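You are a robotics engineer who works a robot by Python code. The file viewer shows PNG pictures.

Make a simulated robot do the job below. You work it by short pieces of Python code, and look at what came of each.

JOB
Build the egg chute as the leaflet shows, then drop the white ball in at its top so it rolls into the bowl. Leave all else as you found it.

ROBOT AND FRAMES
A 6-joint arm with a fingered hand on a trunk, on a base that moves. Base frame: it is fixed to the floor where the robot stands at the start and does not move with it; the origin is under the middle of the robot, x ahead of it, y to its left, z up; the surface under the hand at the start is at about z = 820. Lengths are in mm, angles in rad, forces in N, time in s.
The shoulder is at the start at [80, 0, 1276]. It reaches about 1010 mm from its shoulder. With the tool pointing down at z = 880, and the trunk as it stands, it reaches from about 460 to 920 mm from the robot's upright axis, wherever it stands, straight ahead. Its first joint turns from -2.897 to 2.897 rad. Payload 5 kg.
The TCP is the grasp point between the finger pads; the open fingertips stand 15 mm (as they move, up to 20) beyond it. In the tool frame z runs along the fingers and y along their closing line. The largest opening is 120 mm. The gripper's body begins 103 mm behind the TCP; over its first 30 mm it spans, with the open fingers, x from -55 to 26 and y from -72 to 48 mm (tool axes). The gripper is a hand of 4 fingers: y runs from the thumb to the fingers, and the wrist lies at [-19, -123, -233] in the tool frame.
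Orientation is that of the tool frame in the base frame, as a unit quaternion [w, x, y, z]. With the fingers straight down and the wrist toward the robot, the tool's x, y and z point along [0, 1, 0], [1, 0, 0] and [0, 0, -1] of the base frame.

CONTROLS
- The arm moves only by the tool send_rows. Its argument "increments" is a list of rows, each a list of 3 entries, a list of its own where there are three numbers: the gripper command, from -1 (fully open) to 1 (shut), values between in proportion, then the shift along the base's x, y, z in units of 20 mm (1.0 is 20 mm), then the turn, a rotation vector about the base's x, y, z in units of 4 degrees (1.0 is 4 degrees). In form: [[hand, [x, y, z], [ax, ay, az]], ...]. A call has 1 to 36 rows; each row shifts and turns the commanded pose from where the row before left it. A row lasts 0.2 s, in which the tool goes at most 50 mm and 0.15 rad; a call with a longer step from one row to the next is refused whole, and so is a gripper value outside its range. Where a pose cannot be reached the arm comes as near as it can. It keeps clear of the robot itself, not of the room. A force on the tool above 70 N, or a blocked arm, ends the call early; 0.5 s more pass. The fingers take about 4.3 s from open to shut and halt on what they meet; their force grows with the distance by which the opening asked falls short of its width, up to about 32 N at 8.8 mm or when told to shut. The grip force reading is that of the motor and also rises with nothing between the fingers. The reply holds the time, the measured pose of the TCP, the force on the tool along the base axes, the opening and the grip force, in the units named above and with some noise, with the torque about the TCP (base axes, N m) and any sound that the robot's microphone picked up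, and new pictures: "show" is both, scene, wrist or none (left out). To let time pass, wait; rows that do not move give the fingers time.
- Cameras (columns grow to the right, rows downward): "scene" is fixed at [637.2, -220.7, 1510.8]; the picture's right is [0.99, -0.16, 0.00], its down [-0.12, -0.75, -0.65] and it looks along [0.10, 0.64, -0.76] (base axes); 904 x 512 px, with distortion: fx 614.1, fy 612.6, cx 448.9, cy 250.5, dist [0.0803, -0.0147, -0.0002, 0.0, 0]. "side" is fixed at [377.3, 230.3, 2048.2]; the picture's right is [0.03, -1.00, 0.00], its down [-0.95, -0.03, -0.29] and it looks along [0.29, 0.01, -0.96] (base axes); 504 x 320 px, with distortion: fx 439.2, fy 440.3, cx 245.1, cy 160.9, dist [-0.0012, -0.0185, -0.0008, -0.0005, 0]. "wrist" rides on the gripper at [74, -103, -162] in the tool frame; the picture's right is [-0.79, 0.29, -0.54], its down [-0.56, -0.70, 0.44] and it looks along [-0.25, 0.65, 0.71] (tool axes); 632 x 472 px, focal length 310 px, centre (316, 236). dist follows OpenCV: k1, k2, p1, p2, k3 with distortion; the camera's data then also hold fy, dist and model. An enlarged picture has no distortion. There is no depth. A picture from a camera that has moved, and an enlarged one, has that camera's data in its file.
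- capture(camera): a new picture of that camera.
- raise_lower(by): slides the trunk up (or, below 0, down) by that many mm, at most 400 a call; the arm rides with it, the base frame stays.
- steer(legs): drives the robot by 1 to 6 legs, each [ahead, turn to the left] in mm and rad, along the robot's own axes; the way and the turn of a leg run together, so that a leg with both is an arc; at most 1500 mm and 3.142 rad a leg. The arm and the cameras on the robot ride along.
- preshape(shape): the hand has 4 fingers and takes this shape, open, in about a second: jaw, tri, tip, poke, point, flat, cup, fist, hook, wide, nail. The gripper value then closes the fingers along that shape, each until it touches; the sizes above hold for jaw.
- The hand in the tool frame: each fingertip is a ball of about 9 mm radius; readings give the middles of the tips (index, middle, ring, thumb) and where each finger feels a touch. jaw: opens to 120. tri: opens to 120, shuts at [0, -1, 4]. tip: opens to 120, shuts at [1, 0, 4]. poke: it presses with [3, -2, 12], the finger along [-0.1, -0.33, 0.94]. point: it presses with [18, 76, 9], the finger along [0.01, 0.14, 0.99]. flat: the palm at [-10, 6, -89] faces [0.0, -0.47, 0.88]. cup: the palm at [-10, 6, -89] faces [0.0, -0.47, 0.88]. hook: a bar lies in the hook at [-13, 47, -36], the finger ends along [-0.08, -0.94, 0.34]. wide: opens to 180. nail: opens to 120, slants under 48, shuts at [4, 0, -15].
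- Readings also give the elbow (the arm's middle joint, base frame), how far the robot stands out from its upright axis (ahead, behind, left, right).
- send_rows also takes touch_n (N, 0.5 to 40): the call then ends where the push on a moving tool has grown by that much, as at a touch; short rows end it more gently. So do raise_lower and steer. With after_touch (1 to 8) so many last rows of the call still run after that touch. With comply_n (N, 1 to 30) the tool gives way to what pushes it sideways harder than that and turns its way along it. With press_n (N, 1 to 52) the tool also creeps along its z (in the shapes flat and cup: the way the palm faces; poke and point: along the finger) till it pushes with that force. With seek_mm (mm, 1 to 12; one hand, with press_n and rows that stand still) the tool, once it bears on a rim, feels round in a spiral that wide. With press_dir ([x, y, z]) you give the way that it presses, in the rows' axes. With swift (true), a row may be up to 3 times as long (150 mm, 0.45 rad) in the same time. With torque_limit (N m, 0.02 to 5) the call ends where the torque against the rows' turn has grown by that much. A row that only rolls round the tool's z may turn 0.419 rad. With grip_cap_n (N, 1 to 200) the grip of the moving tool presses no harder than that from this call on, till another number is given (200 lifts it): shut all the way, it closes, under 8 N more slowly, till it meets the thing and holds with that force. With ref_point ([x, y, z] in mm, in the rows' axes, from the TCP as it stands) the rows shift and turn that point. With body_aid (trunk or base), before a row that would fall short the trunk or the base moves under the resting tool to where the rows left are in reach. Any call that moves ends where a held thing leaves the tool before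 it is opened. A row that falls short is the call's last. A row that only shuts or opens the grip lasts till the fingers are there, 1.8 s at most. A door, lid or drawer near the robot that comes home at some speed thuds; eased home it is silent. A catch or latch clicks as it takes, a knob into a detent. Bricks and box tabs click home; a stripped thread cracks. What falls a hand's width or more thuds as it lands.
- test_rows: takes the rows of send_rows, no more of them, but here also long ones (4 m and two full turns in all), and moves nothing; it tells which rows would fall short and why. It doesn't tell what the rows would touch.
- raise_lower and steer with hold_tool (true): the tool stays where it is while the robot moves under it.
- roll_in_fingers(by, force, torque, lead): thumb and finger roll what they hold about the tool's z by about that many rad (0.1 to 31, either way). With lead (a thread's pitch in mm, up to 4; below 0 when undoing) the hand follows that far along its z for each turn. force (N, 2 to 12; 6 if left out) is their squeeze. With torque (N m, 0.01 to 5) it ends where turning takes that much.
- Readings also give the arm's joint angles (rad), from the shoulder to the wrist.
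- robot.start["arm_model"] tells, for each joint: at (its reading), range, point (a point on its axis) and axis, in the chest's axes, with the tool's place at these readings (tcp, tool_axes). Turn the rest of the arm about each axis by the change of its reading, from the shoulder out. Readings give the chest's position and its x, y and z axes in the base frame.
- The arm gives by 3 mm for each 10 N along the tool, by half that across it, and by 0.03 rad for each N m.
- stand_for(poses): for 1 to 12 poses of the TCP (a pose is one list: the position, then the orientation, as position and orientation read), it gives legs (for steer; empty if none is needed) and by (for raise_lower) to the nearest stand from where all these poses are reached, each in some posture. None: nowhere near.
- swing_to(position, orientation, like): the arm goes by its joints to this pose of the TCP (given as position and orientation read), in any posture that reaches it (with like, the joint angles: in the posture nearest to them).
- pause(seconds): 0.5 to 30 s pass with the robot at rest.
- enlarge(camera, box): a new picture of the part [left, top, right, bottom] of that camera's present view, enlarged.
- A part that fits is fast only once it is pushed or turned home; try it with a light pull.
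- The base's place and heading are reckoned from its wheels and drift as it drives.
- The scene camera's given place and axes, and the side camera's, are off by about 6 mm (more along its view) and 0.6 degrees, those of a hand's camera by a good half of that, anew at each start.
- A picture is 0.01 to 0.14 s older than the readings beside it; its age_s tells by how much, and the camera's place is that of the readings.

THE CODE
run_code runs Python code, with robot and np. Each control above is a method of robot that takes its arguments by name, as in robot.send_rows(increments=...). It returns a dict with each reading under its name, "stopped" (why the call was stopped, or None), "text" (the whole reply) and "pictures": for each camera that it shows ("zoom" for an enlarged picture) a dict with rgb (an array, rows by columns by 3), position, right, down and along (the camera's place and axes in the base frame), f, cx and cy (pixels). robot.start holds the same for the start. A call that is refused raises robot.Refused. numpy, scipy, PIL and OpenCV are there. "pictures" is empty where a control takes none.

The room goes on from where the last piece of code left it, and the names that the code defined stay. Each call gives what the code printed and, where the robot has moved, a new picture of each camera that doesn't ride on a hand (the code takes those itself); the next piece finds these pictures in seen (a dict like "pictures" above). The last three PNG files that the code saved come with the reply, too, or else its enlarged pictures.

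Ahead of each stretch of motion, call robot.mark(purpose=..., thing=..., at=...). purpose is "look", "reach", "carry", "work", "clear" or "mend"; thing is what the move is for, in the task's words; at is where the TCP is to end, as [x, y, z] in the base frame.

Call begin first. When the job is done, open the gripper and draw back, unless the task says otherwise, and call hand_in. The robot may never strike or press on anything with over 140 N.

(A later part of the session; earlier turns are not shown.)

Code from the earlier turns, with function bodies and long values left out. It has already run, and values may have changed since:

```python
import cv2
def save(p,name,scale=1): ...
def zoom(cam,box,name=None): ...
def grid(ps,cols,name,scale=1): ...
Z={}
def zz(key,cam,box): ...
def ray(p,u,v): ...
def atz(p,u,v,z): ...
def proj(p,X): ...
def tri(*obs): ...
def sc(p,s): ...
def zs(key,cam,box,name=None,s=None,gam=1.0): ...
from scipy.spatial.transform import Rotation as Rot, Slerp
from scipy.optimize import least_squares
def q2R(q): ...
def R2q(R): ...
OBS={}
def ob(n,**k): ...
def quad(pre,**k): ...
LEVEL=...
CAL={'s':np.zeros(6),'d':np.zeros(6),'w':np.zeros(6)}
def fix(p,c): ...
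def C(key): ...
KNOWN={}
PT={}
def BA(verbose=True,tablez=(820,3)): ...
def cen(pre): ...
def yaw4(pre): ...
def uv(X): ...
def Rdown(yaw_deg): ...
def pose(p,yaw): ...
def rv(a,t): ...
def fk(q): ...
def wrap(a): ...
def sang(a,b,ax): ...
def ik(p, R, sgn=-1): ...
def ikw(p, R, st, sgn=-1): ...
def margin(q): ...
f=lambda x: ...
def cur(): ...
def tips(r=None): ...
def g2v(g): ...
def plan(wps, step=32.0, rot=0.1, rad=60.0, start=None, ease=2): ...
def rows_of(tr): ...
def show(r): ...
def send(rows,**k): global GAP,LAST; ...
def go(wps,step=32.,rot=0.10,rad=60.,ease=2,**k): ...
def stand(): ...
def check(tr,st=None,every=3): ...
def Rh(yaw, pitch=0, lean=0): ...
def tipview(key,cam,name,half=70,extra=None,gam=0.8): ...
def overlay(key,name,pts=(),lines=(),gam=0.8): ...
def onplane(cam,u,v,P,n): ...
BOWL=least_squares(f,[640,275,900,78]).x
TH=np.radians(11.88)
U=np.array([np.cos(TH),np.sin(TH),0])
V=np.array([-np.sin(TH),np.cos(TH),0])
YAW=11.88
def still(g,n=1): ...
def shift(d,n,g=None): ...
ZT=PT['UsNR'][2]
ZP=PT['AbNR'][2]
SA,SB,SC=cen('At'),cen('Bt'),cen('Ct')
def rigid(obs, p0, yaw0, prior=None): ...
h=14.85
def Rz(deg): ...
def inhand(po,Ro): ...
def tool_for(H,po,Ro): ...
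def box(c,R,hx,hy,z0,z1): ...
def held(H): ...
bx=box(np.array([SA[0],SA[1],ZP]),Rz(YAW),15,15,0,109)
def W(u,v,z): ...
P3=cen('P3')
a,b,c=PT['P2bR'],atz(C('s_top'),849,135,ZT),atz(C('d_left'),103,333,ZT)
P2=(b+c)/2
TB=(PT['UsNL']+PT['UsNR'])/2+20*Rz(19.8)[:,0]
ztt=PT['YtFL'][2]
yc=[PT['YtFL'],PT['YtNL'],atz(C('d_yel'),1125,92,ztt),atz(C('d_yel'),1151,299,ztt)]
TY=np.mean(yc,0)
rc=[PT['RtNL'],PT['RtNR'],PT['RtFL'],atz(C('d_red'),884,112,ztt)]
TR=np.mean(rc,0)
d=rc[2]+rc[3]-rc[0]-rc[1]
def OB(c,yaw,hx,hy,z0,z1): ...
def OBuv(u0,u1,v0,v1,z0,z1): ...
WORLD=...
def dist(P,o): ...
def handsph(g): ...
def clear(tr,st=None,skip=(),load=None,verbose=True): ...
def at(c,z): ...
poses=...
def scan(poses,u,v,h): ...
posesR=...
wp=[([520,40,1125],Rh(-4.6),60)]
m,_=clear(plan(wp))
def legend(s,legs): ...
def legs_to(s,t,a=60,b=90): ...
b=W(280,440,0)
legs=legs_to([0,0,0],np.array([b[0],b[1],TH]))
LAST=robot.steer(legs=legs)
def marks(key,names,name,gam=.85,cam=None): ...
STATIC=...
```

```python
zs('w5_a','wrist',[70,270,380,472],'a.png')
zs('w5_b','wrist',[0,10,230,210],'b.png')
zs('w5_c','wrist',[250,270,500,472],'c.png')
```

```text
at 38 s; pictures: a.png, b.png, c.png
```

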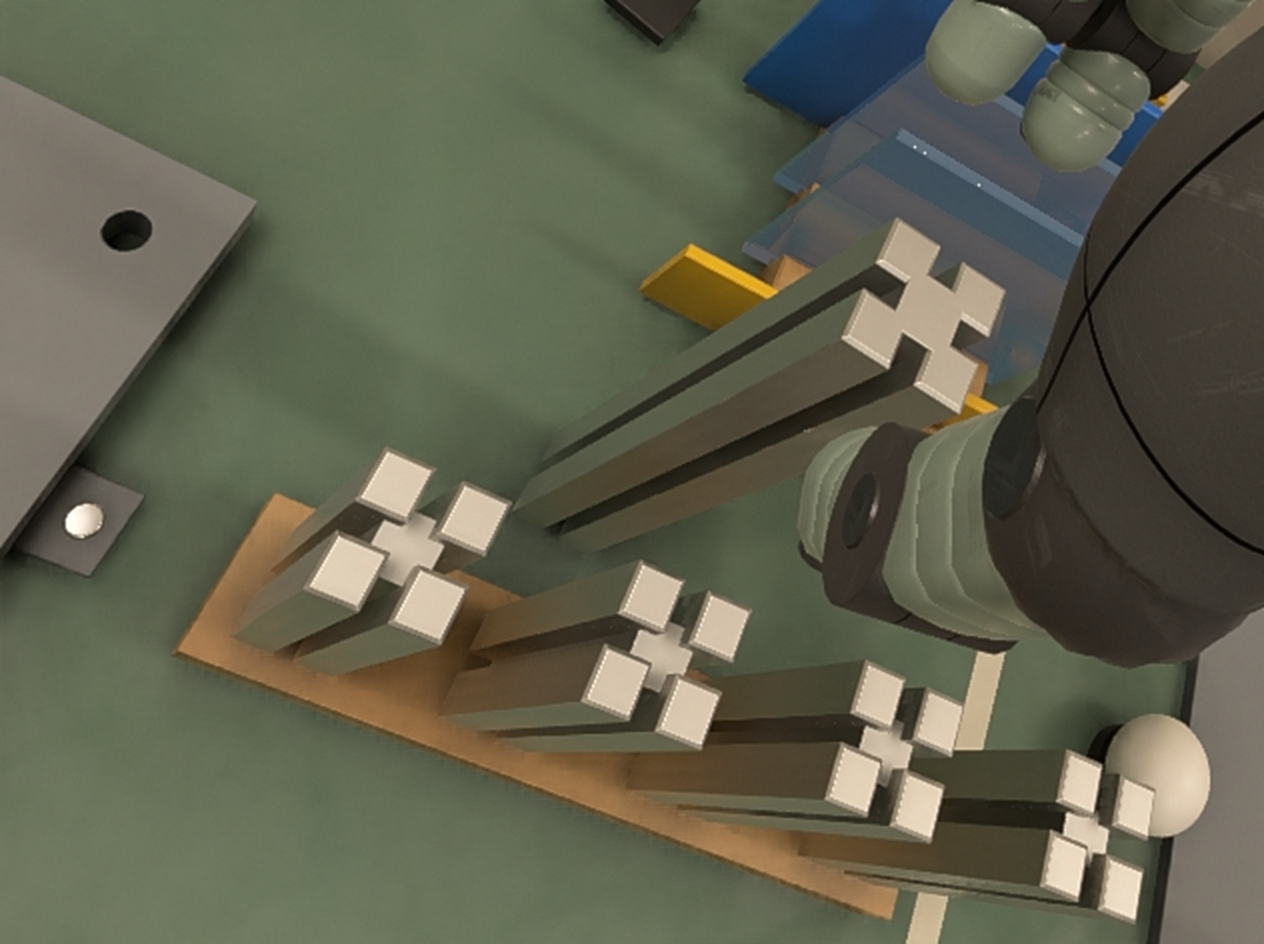

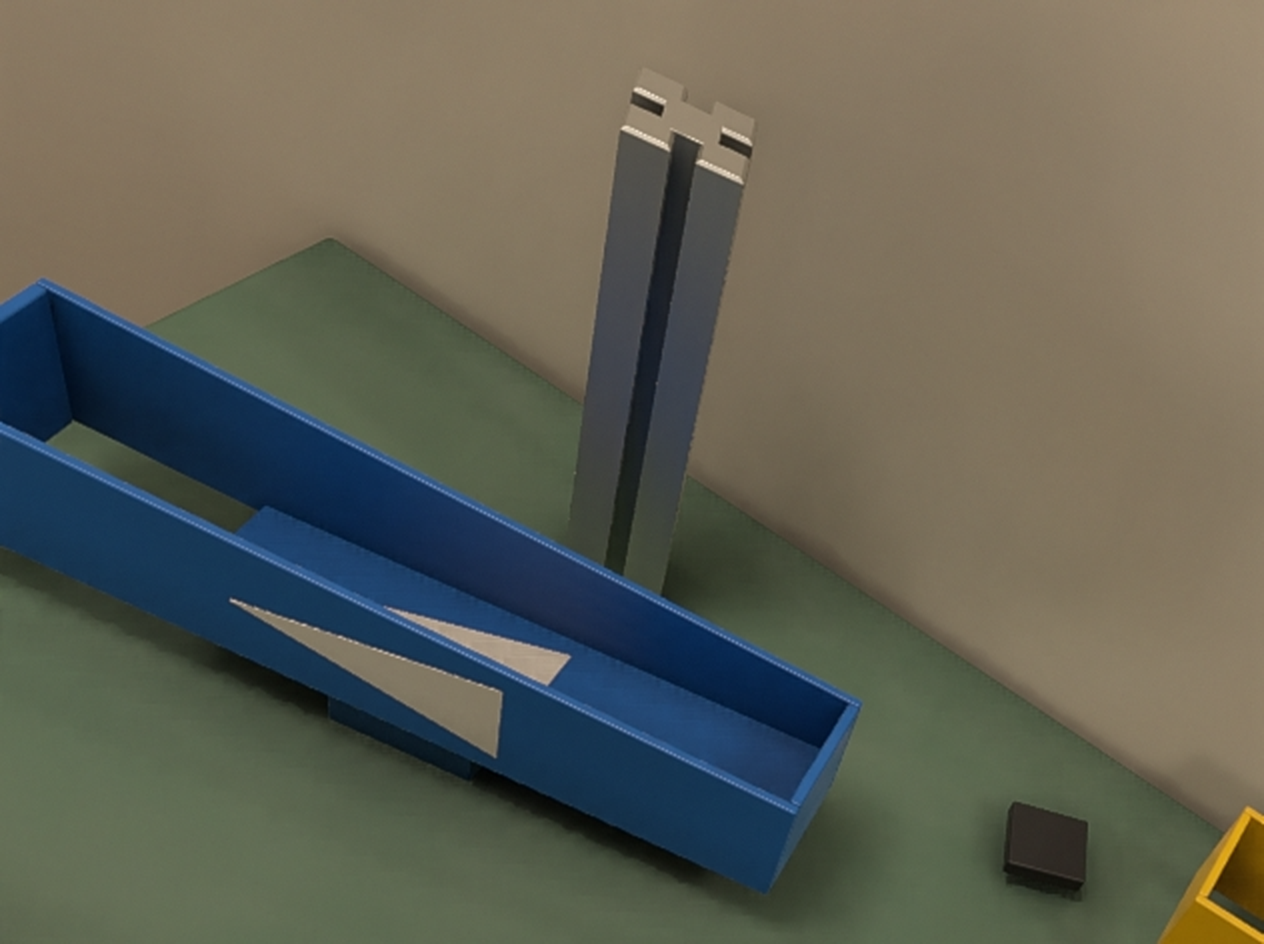

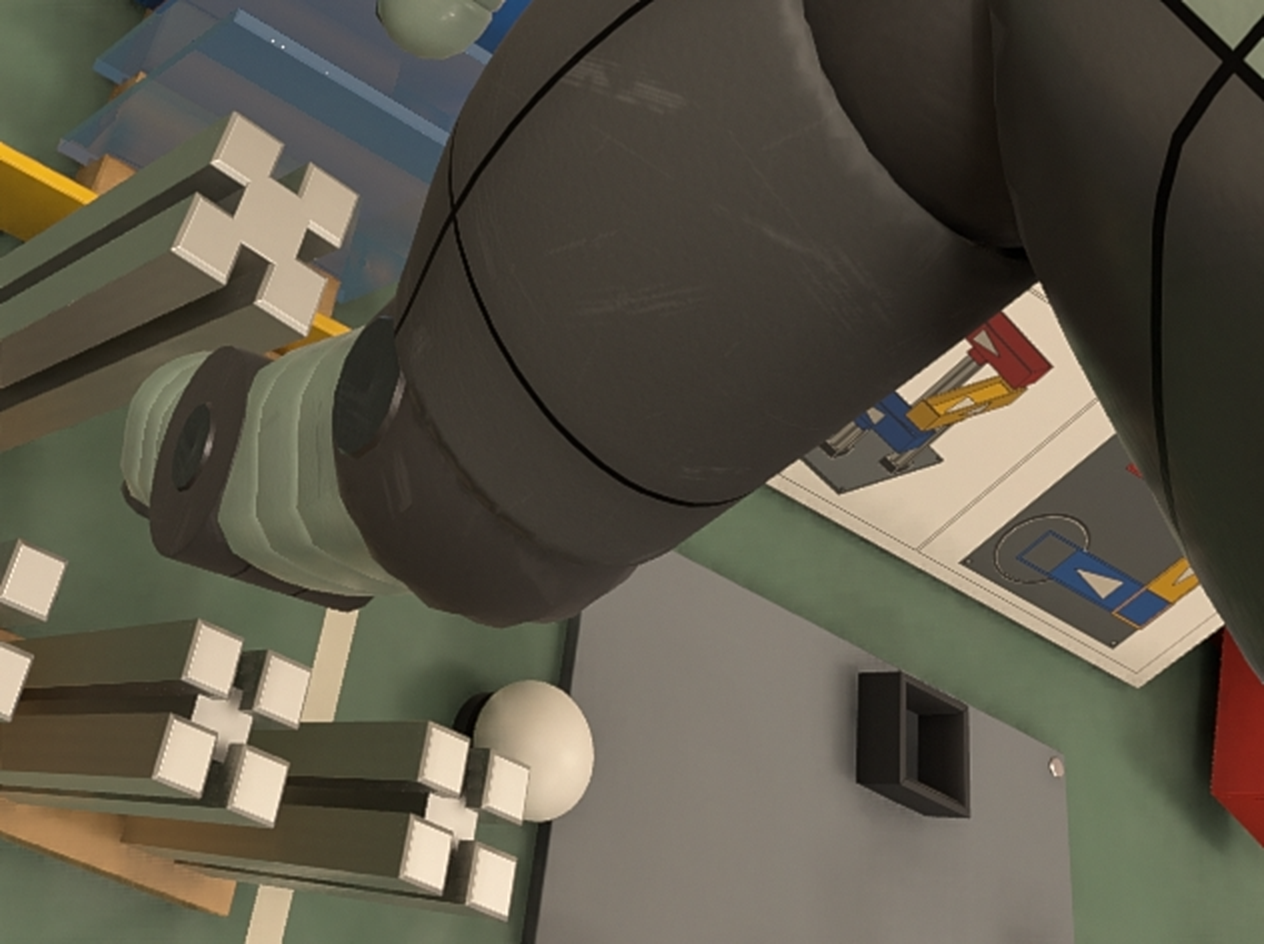

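```python
quad('r1',w5_a=dict(FL=(396,485),FR=(474,518),NL=(346,571),NR=(429,605)));quad('r2',w5_a=dict(FL=(652,596),FR=(719,626),NL=(615,683),NR=(687,712)))
quad('r3',w5_a=dict(FL=(880,695),FR=(937,721),NL=(853,780),NR=(917,806)));quad('r4',w5_a=dict(FL=(1081,783),FR=(1133,805),NL=(1064,865),NR=(1121,888)))
ob('hFR',w5_a=(127,231));ob('gFR',w5_a=(257,203));ob('tab',w5_a=(84,520));quad('P3',w5_a=dict(FL=(897,217),FR=(1006,290),NL=(842,338),NR=(960,414)))
quad('Ct',w5_c=dict(FL=(900,671),FR=(969,705),NL=(899,782),NR=(971,817)));ob('scFR',w5_c=(1057,767));ob('ball',w5_c=(533,751));ob('CbNL',w5_c=(856,781))
ob('UtFR',w5_b=(861,703));ob('UtNR',w5_b=(796,813));ob('UbNR',w5_b=(767,894));ob('UsNL',w5_b=(329,717));ob('UsNR',w5_b=(472,781));ob('YtFL',w5_b=(1248,807));ob('YtNL',w5_b=(1197,898));ob('panNL',w5=(574,452))
SHOT={};STANDOF={'w5':1};OD={0:np.zeros(3),1:np.zeros(3)};ODB={0:np.zeros(3),1:np.array([169.8,494.7,0])};NS=1
def odoT(k,od=None):
    od=OD[k] if od is None else od;R=rv(np.array([0,0,1.]),od[2]/1000);return R,ODB[k]-R@ODB[k]+[od[0],od[1],0]
def move(p,R,t):
    q=dict(p);q['position']=R@p['position']+t
    for a in('right','down','along'): q[a]=R@p[a]
    return q
def camof(key,cal,od,shot):
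    p=fix(Z[key],cal[key[0]])
    if key[0]=='w':
        s=key.split('_')[0];k=STANDOF.get(s,0);p=move(p,*odoT(k,od[k]))
        if s in shot:
            R=Rot.from_rotvec(shot[s][3:]/1000).as_matrix();p=move(p,R,p['position']-R@p['position']+shot[s][:3])
    return p
def C(key): return camof(key,CAL,OD,SHOT)
def BA(tablez=(820,3)):
    names=[n for n in OBS if len(OBS[n])>=2 or n in KNOWN]
    X0=[PT[n] if n in PT else (KNOWN[n][0] if n in KNOWN else tri(*[(C(k),*uv_) for k,uv_ in OBS[n].items()])[0]) for n in names]
    idx={n:i for i,n in enumerate(names)};keys=sorted({k for n in names for k in OBS[n]})
    shots=sorted({k.split('_')[0] for k in keys if k[0]=='w'});sts=[k for k in OD if k>0]
    per={k:([idx[n] for n in names if k in OBS[n]],np.array([OBS[n][k] for n in names if k in OBS[n]],float)) for k in keys}
    n1=18+3*len(sts);n2=n1+6*len(shots)
    def un(x):
        return {'s':x[:6],'d':x[6:12],'w':x[12:18]},{0:np.zeros(3),**{k:x[18+3*i:21+3*i] for i,k in enumerate(sts)}},{s:x[n1+6*i:n1+6*i+6] for i,s in enumerate(shots)},x[n2:].reshape(-1,3)
    def res(x,det=False):
        cal,od,sh,X=un(x);r=[];D={}
        for k in keys:
            e=(proj(camof(k,cal,od,sh),X[per[k][0]])-per[k][1]);D[k]=e;r.append(e.ravel()/1.5)
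        for c,s in(('s',1),('d',1),('w',.55)): r.append(cal[c]/(s*np.array([3.5,3.5,6,6,6,6])))
        for s in shots: r.append(sh[s]/np.array([1,1,1,1.5,1.5,1.5]))
        for g,ns in LEVEL.items():
            z=X[[idx[n] for n in ns if n in idx],2];r.append((z-z.mean())/0.3)
            if g=='table': r.append([(z.mean()-tablez[0])/tablez[1]])
        for n,(P,s) in KNOWN.items(): r.append((X[idx[n]]-P)/(s*1.6))
        return D if det else np.concatenate(r)
    s=least_squares(res,np.concatenate([CAL['s'],CAL['d'],CAL['w']]+[OD[k] for k in sts]+[SHOT.get(s,np.zeros(6)) for s in shots]+[np.ravel(X0)]),loss='soft_l1',f_scale=2,max_nfev=15)
    cal,od,sh,X=un(s.x);CAL.update(cal);OD.update(od);SHOT.update(sh);PT.update({n:X[i] for n,i in idx.items()})
    print(CAL,OD);print(SHOT)
    for k,e in res(s.x,True).items():
        en=np.linalg.norm(e,axis=1);print(k,'%.1f'%np.sqrt((en**2).mean()),[(names[per[k][0][i]],round(float(en[i]),1)) for i in np.where(en>4)[0]] or '',end='; ')
    print()
def cur():
    R,t=odoT(NS);return R@np.array(LAST['position'],float)+t,R@q2R(LAST['orientation'])
def tips():
    p,R=cur();return p+np.array(LAST['fingertips'])@R.T
def stand():
    R,t=odoT(NS);c=R@LAST['chest position']+t;a=R@LAST['chest axes'][0];return [c[0],c[1],np.arctan2(a[1],a[0]),c[2]]
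def rows_of(tr):
    R=odoT(NS)[0]
    return [[g2v(b[2]),[float(x) for x in R.T@(b[0]-a[0])/20],[float(x) for x in R.T@Rot.from_matrix(b[1]@a[1].T).as_rotvec()/np.radians(4)]] for a,b in zip(tr[:-1],tr[1:])]
def mark(purpose,thing,X):
    R,t=odoT(NS);robot.mark(purpose=purpose,thing=thing,at=[round(float(a),1) for a in R.T@(np.array(X,float)-t)])
BA()
def refresh():
    global ZT,ZP,SA,SB,SC
    ZT=PT['UsNR'][2];ZP=PT['AbNR'][2];SA,SB,SC=cen('At'),cen('Bt'),cen('Ct');print('ZT',ZT,'ZP',ZP,SA,SB,SC,np.linalg.norm(SA-SC),yaw4('sc'))
refresh();P3=cen('P3');print(P3,yaw4('P3'));print(cur(),uv(np.array(stand()[:3])),stand())
a,b,c=PT['P2bR'],atz(C('s_top'),849,135,ZT),atz(C('d_left'),103,333,ZT);P2=(b+c)/2;print('P2',P2,np.degrees(np.arctan2(*(b-a)[1::-1])))
for z in(995,1000,1005):
    q=[atz(C('w5_b'),*px,z) for px in((621,129),(642,68),(757,120),(743,184))];print(z,np.mean(q,0),q[0],q[3])
```

```text
{'s': array([-2.85,  1.93,  3.35, -6.56, -6.58,  5.66]), 'd': array([-2.89,  3.84, -3.41, -2.09,  6.59,  0.77]), 'w': array([ 4.16, -2.42,  1.16, -2.08,  3.  , -5.84])} {0: array([0., 0., 0.]), 1: array([-1.11, -2.62, -4.2 ])}
{'w0': array([0.16, 0.14, 0.25, 0.05, 0.26, 0.4 ]), 'w1': array([-0.02, -0.12, -0.69, -0.55,  0.01,  0.68]), 'w2': array([ 1.3 ,  0.52,  0.42,  0.17, -0.16,  0.27]), 'w4': array([-0.11,  0.19,  0.74,  0.05, -0.19,  0.51]), 'w5': array([-0.57, -1.52, -0.34, -0.06,  0.92, -2.7 ])}
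d_left 1.5 ; d_long 1.0 ; d_red 0.9 ; d_short 1.5 ; d_sock 1.1 ; d_yel 1.1 ; s_h0 0.1 ; s_h1 0.5 ; s_h4 1.1 ; s_long 0.8 ; s_near 0.2 ; s_red 0.4 ; s_short 1.1 ; s_sock 0.7 ; s_top 1.2 ; w0 0.4 ; w0_long 1.4 ; w0_pl 1.0 ; w0_top 1.0 ; w1 1.4 ; w1_z 1.4 ; w2_z 1.0 ; w4_z 1.1 ; w5 0.4 ; w5_a 1.1 ; w5_b 1.6 ; w5_c 1.3 ; 
ZT 820.324436369875 ZP 827.8625332215362 [658.85 179.93 848.78] [759.78 113.88 848.79] [825.82 214.73 848.93] 170.5568425782735 11.840120609440842
[ 686.52  633.59 1067.64] 7.181370446651072
(array([ 663.77,  652.81, 1128.2 ]), array([[-0.16,  0.99, -0.  ],
       [ 0.99,  0.16,  0.01],
       [ 0.01,  0.  , -1.  ]])) [266.37 446.31   0.24] [np.float64(168.78469250773145), np.float64(491.5820611889609), np.float64(0.23663392780065926), np.float64(1556.0999999999997)]
P2 [900.17 980.62 820.32] 35.20344577885715
995 [904.35 984.9  995.  ] [883.21 988.17 995.  ] [900.78 963.93 995.  ]
1000 [ 898.51  980.24 1000.  ] [ 877.73  983.45 1000.  ] [ 895.    959.62 1000.  ]
1005 [ 892.67  975.58 1005.  ] [ 872.24  978.74 1005.  ] [ 889.22  955.31 1005.  ]
at 38 s; pictures: none, as the robot has not moved
```

```python
def fold(s):
    k=STANDOF[s];key=[a for a in Z if a.split('_')[0]==s][0];c0=C(key)['position']
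    OD[k]=OD[k]+[0,0,SHOT[s][5]];SHOT[s]=SHOT[s]*[0,0,1,1,1,0];OD[k][:2]+=(c0-C(key)['position'])[:2];print('OD',OD[k])
fold('w5')
def wz(key,box=None,name=None,gam=.85):
    STANDOF[key.split('_')[0]]=NS
    if box is None:
        Z[key]=sc(robot.capture(camera='wrist')['pictures']['wrist'],2)
        if name: save((255*(Z[key]['rgb']/255.)**gam).astype(np.uint8),name)
    else: zs(key,'wrist',box,name,gam=gam)
def gochk(wp,skip=(),load=None,**k):
    pk={a:k[a] for a in k if a in('step','rot','rad','ease')};tr=plan(wp,**pk);m,best=clear(tr,skip=skip,load=load)
    rows=rows_of(tr);t=robot.test_rows(increments=rows[:36])['text'].split('\n')[0]
    if m>0.01 and min(v[0] for v in best.values())>2 and 'every row' in t: return go(wp,**k)
    print('NOT MOVED',t)
Rg=Rdown(7.2);Pg=at(P3,1044)+0.7*Rg[:,1]
gochk([(Pg+[0,0,52],Rg,56),(Pg,Rg,44)],skip=['p3'],step=14,rad=15,ease=1)
wz('w6_z',[200,190,400,380]);overlay('w6_z','a.png',list(tips()),box(at(P3,ZT),Rz(7.2),15,15,0,247.3))
```

```text
OD [-2.27 -3.09 -6.89]
joint margin 0.24 at 0 of 8 max dq [0.02 0.02 0.03 0.   0.04 0.  ] []
t 40.1 pos [690.4, 640.9, 1045.8] yaw 7.70 z [-0.005, 0.004, -1.0] F [0.3, -0.7, 0.8] T [0.0, -0.04, 0.01] gap 43.5 gf 0.1 stop None
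    joints allow a turn about the tool's z of: [1.222, -1.571]
w6_z [ 718.11  649.45 1040.93] -> 659 345
w6_z [ 721.99  627.05 1041.52] -> 786 422
w6_z [ 685.19  600.95 1110.79] -> 1236 602
w6_z [ 657.45  630.37 1042.23] -> 574 788
at 40 s; pictures: scene, side, a.png
```

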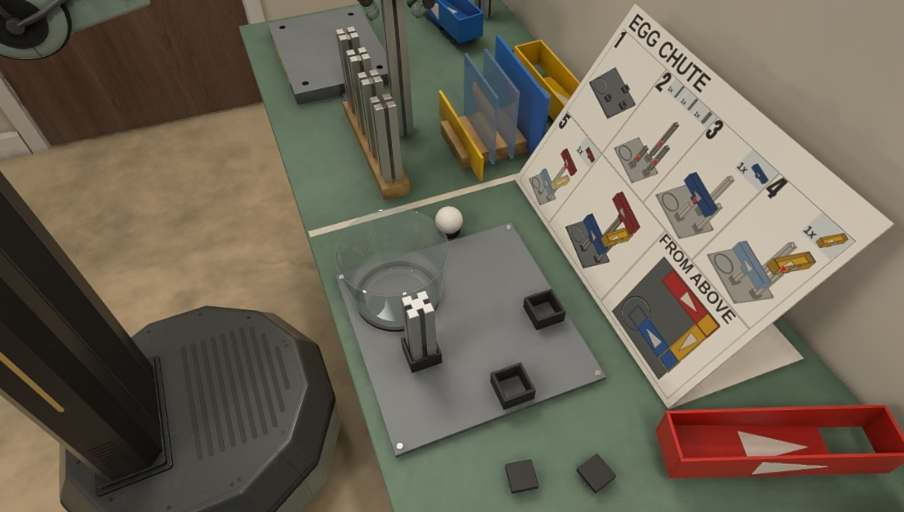

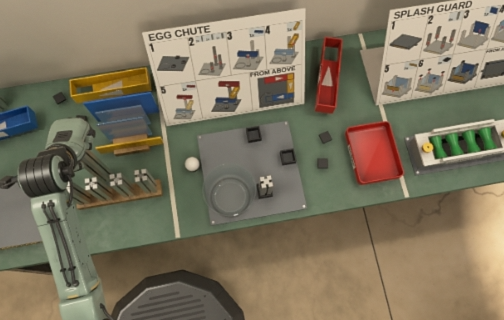

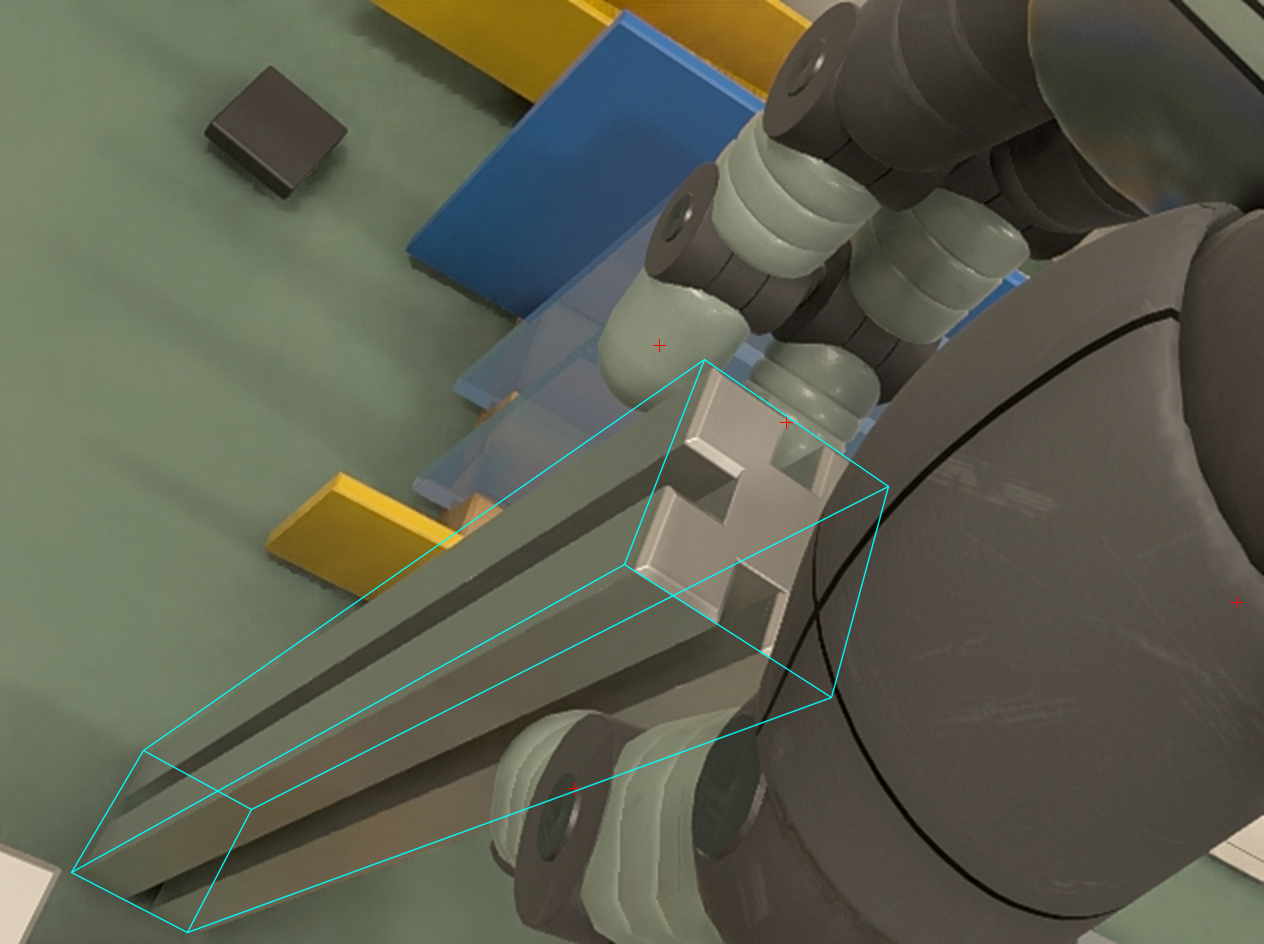

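```python
p,R=cur()
a,b=atz(C('w6_z'),634,570,P3[2]),atz(C('w6_z'),713,366,P3[2]);print(R.T@(a-p),R.T@(b-p),R.T@(P3-p),LAST['fingertips'])
zs('s_h11','scene',[345,0,445,50]);overlay('s_h11','a.png',list(tips()),box(at(P3,ZT),Rz(7.2),15,15,0,247.3));
```

```text
[ 13.44 -17.65 -21.71] [ 13.37  12.18 -21.83] [ -0.18  -2.75 -21.83] [[11.4, 30.7, 4.8], [-11.3, 31.7, 4.1], [-32.2, -8.4, -65.1], [0.2, -31.9, 3.7]]
s_h11 [ 718.11  649.45 1040.93] -> 1225 97
s_h11 [ 721.99  627.05 1041.52] -> 1307 225
s_h11 [ 685.19  600.95 1110.79] -> 815 -432
s_h11 [ 657.45  630.37 1042.23] -> 502 269
at 40 s; pictures: a.png
```

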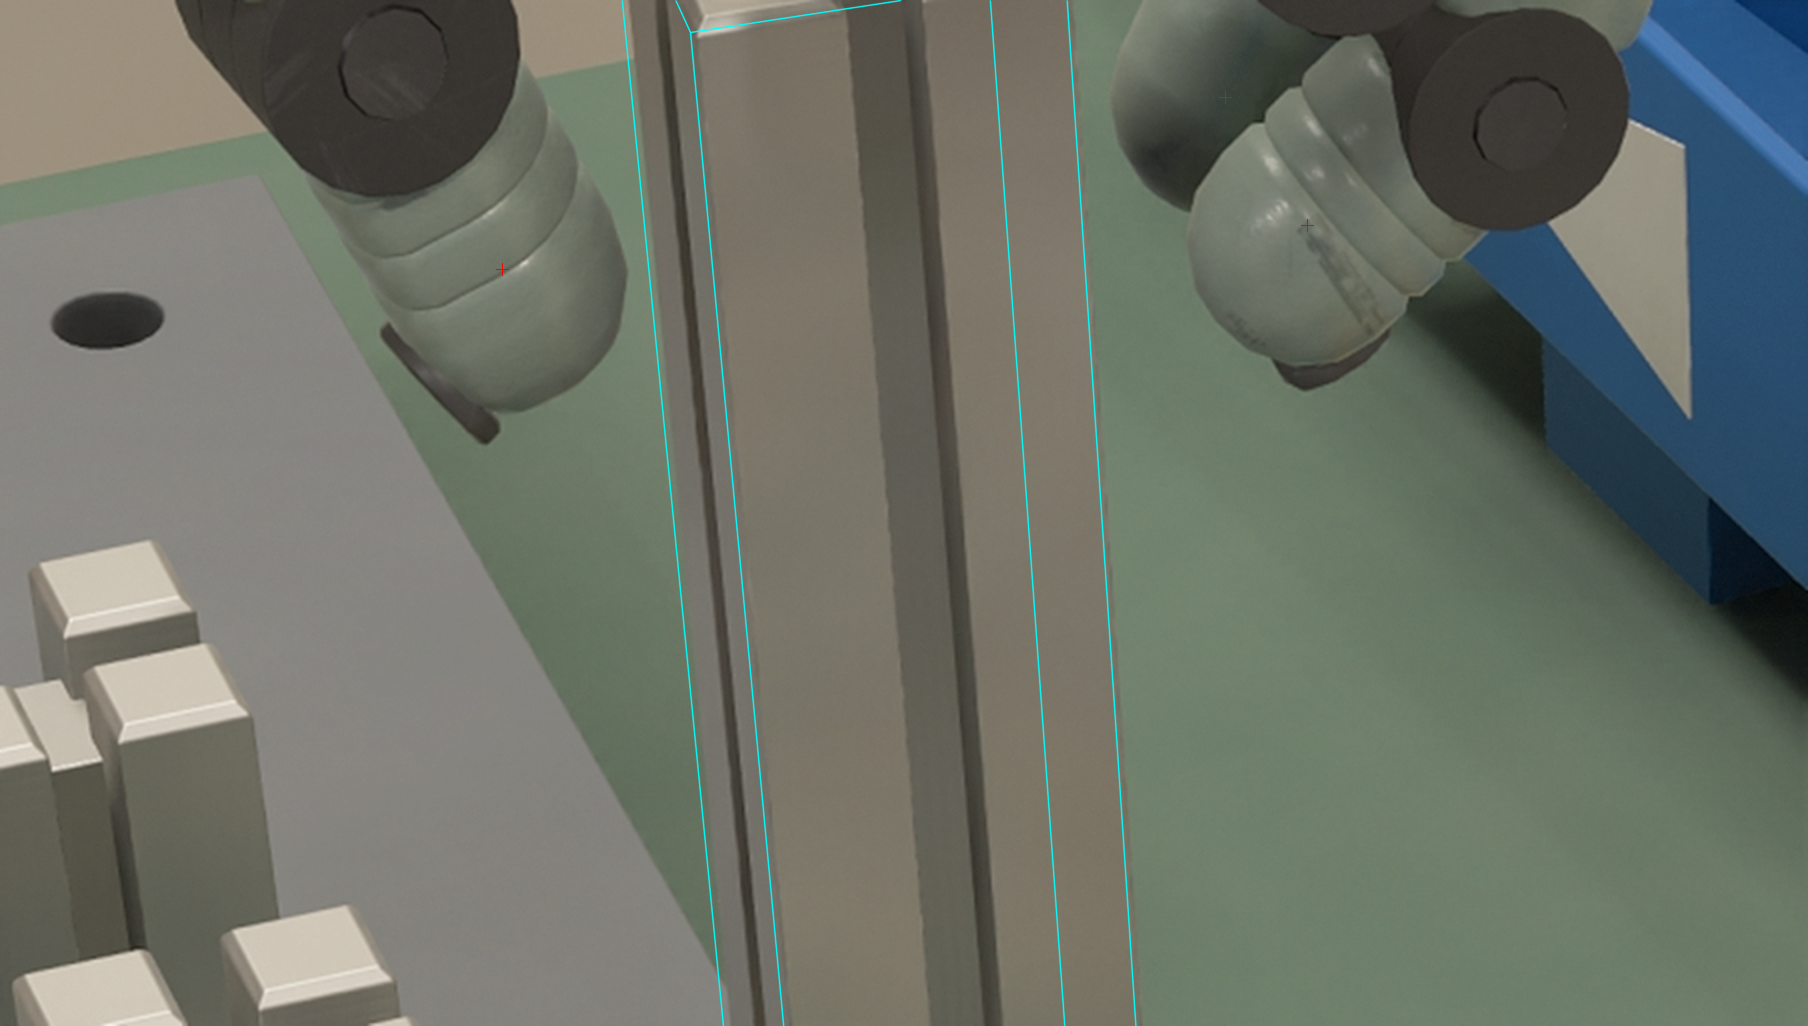

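```python
WORLD['ypanel']=OBuv(855,900,305,492,820,885);WORLD['ball']=OB(PT['ball'],0,20,20,820,865)
send(shift(R@[-1.3,-1.8,1],1,36)+still(0,2))
hb=cur()[0][2]-ZT;print(hb)
wz('w7_z',[200,190,400,380],'c.png')
def postload(hb): return np.array([[a*15,b*15,z] for a in(-1,1) for b in(-1,1) for z in np.linspace(-20,hb,12)])
if 20<LAST['finger_gap']<28:
    p,R=cur();mark('carry','long post',at(SC,ZP+hb))
    gochk([(p+[0,0,80],R,0),(W(808,260,p[2]+80),Rdown(10),0),(at(SC,p[2]+76),Rdown(YAW),0),(at(SC,SC[2]+hb+14),Rdown(YAW),0)],skip=['p3','table'],load=postload(hb),rad=35,step=30)
    zs('s_h12','scene',[470,170,630,340],'a.png',gam=.7)
    wz('w8_z',[190,200,390,390],'b.png',gam=.7)
```

```text
t 42.1 pos [686.9, 639.3, 1043.5] yaw 7.70 z [-0.005, 0.004, -1.0] F [0.1, -0.1, -0.3] T [0.02, -0.03, -0.01] gap 22.6 gf 31.8 stop None
    mean force: [0.39, -0.39, -0.04]
    touch: [[12.4, 16.2, 5.0], [-10.2, 15.0, 4.7], -, [1.2, -14.0, 3.3]]
    joints allow a turn about the tool's z of: [1.222, -1.571]
223.175563630125
joint margin 0.29 at 4 of 20 max dq [0.09 0.06 0.11 0.06 0.09 0.07] [((26, 0), ('load', 'rack')), ((34, 13), ('load', 'ball')), ((36, 9), ('load', 'ypanel'))]
t 46.5 pos [829.8, 222.1, 1084.7] yaw 12.18 z [0.003, -0.005, -1.0] F [-0.3, 0.5, -2.5] T [-0.03, -0.01, 0.01] gap 22.7 gf 32.2 stop None
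    touch: [[11.5, 16.3, 4.2], [-10.2, 14.6, 4.7], -, [0.8, -15.0, 2.9]]
    joints allow a turn about the tool's z of: [2.793, -1.047]
at 47 s; pictures: scene, side, c.png, a.png, b.png
```

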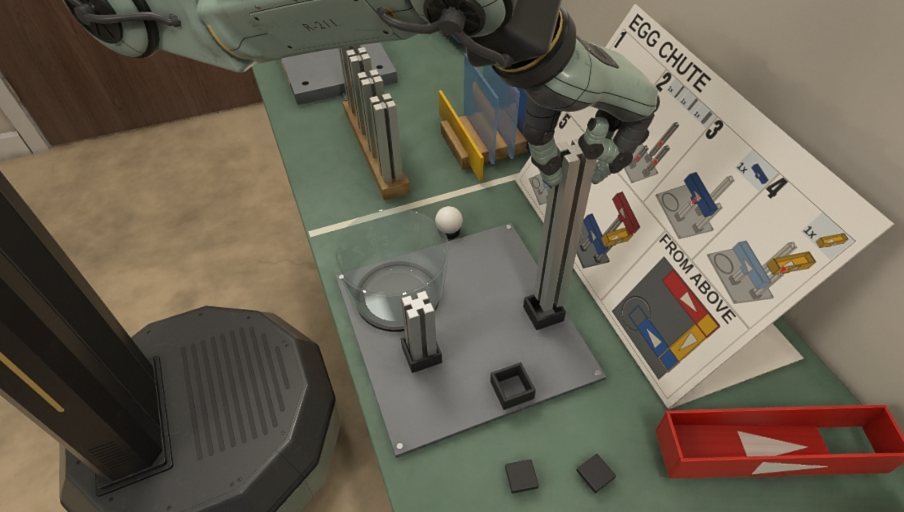

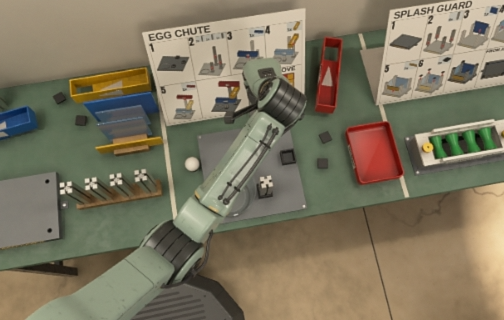

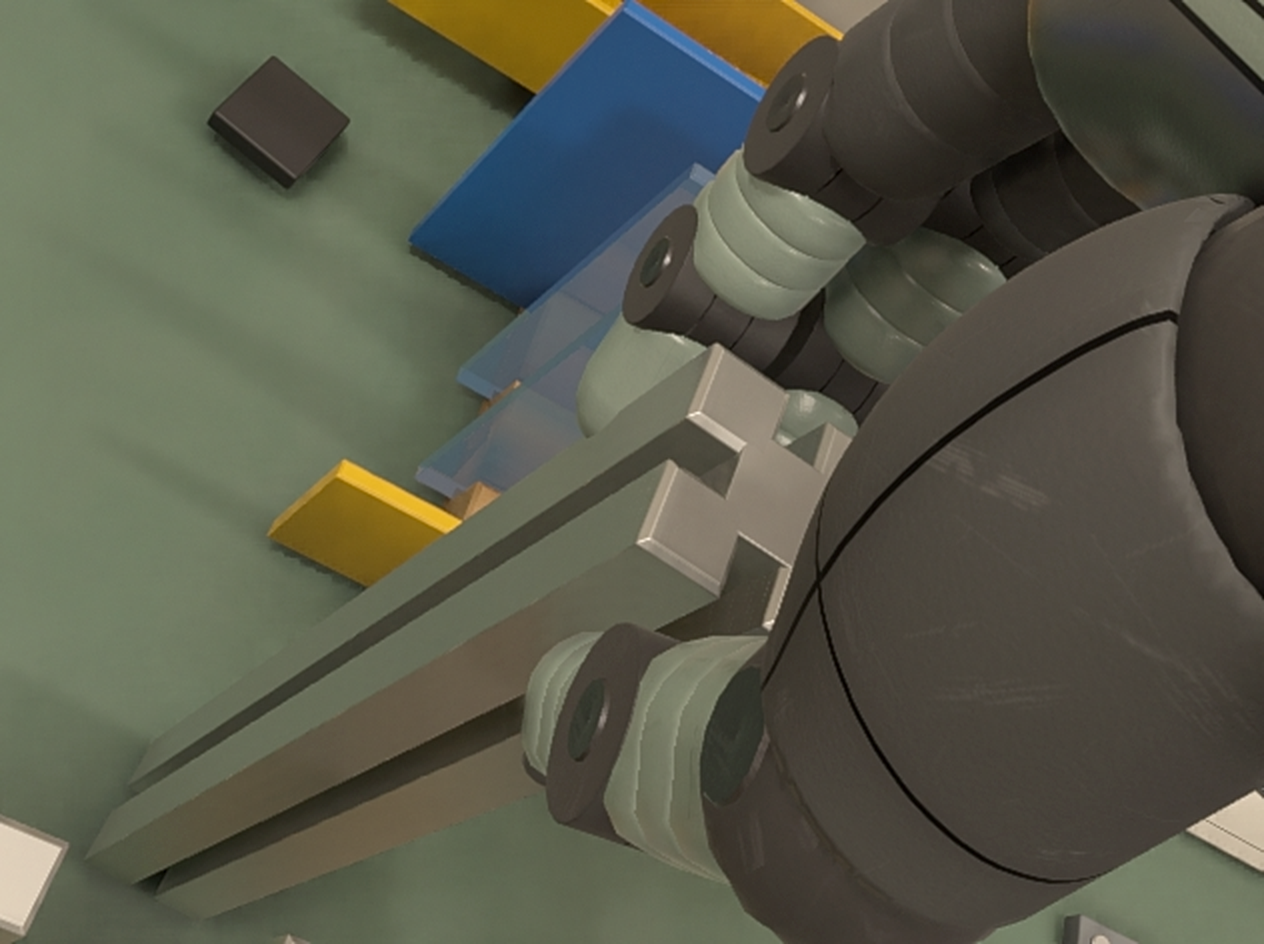

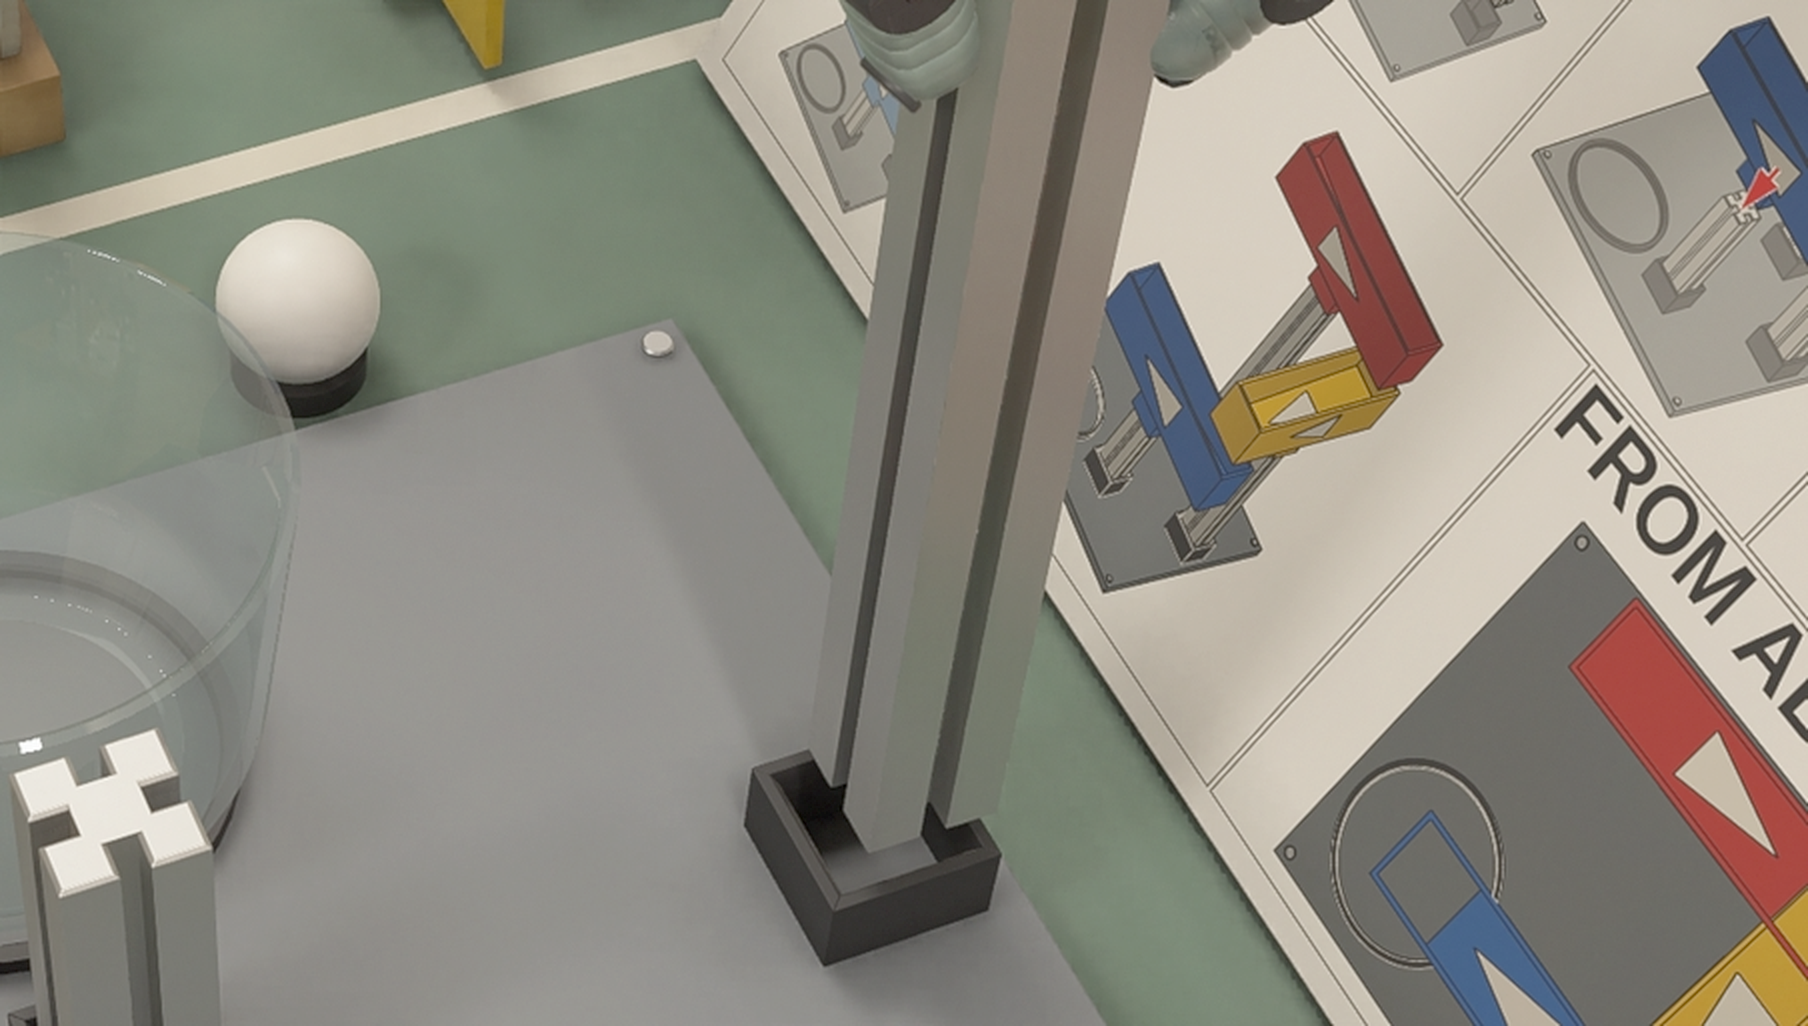

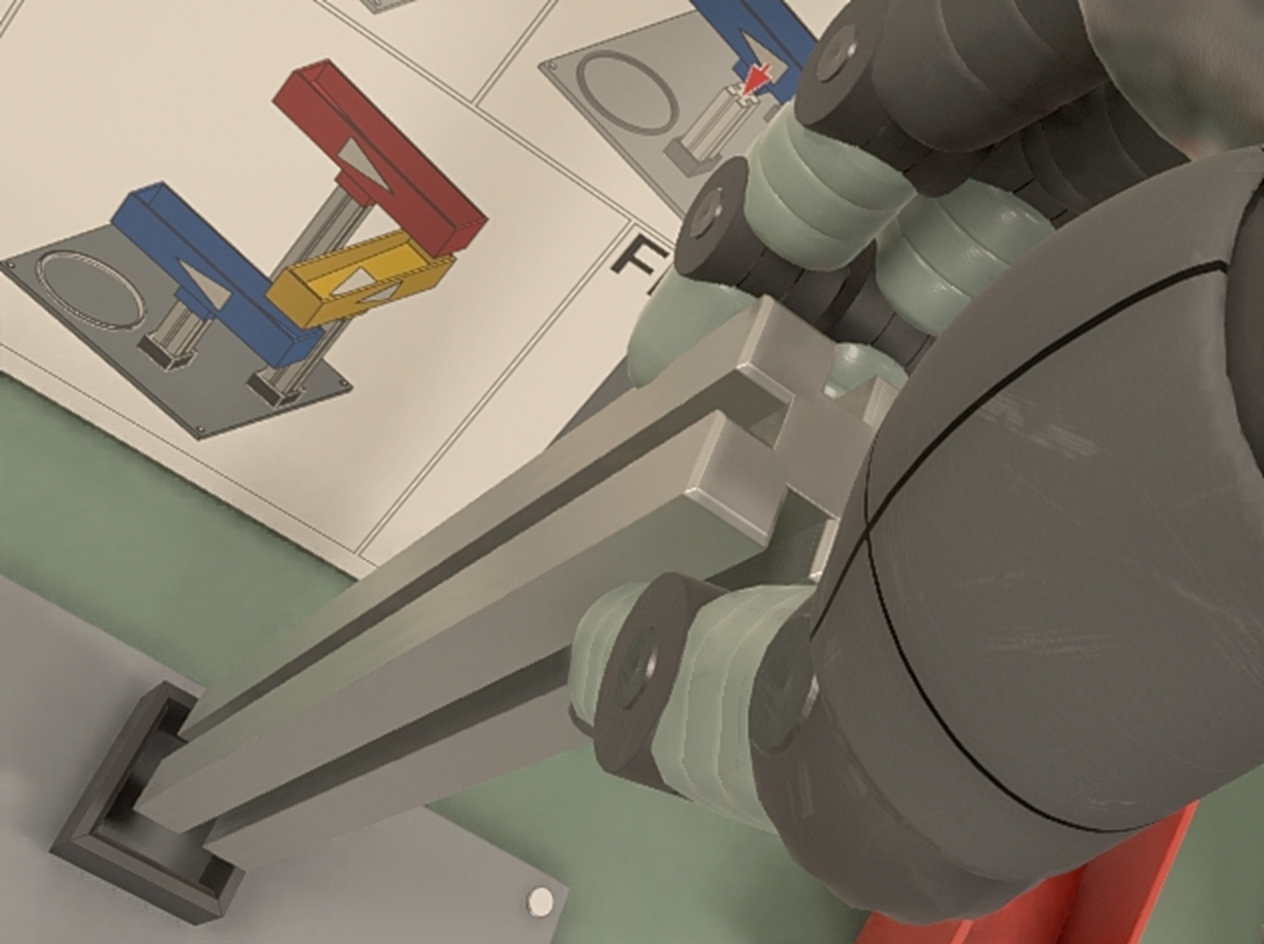

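```python
def pnp(obs,sig=(1.5,1.5,1,2,2,2)):
    # obs: (key, name or point, px); corrects that shot
    s=obs[0][0].split('_')[0]
    def res(x):
        return np.concatenate([(proj(camof(k,CAL,OD,{s:x}),PT[n] if isinstance(n,str) else n)[0]-px)/1.5 for k,n,px in obs]+[x/np.array(sig)])
    r=least_squares(res,np.zeros(6));SHOT[s]=r.x;print('shot',s,r.x,'res',np.round(r.fun[:-6]*1.5,1))
def curs(key):
    # tool pose by that shot's corrected camera
    p,R=cur();s=SHOT.get(key.split('_')[0],np.zeros(6));c=camof(key,CAL,OD,{})['position'];D=Rot.from_rotvec(s[3:]/1000).as_matrix()
    return c+D@(p-c)+s[:3],D@R
pnp([('w8_z','CtFL',(164,682)),('w8_z','CtNL',(86,834)),('w8_z','CtNR',(223,917)),('w8_z','CbNL',(50,851)),('w8_z','scFR',(541,901))])
Lp=247.3
po,Ro=rigid([('s_h12',(-h,-h,0),(869,853)),('s_h12',(h,-h,0),(996,813)),('s_h12',(-h,h,0),(812,752)),
 ('w8_z',(-h,h,Lp),(685,492)),('w8_z',(h,h,Lp),(763,295)),('w8_z',(-h,h,0),(134,809)),('w8_z',(-h,-h,0),(255,871))],SC,YAW)
H=inhand(po,Ro);print(H)
overlay('s_h12','a.png',lines=box(po,Ro,h,h,0,Lp));
```

```text
shot w8 [-1.05  0.69  1.8  -1.43 -1.57  0.92] res [  4.6  -1.5 -13.2   4.1   3.6  -2.4   4.   -0.4   2.2  -0.4]
res px [ 1.1  2.6  1.1  0.3 -3.7 -2.5 -0.6  0.4  0.6 -0.6  4.2  0.8 -3.4 -1.6]
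pos [829.63 212.88 861.67] d [ 3.81 -1.85 12.74] rot mrad [-13.69 -10.53  -9.68] sd [0.23 0.29 0.53 1.64 1.74 8.34]
(array([ -1.04,   3.09, 223.05]), array([[-0.01,  1.  ,  0.01],
       [ 1.  ,  0.01, -0.01],
       [-0.01,  0.01, -1.  ]]))
at 47 s; pictures: a.png
```

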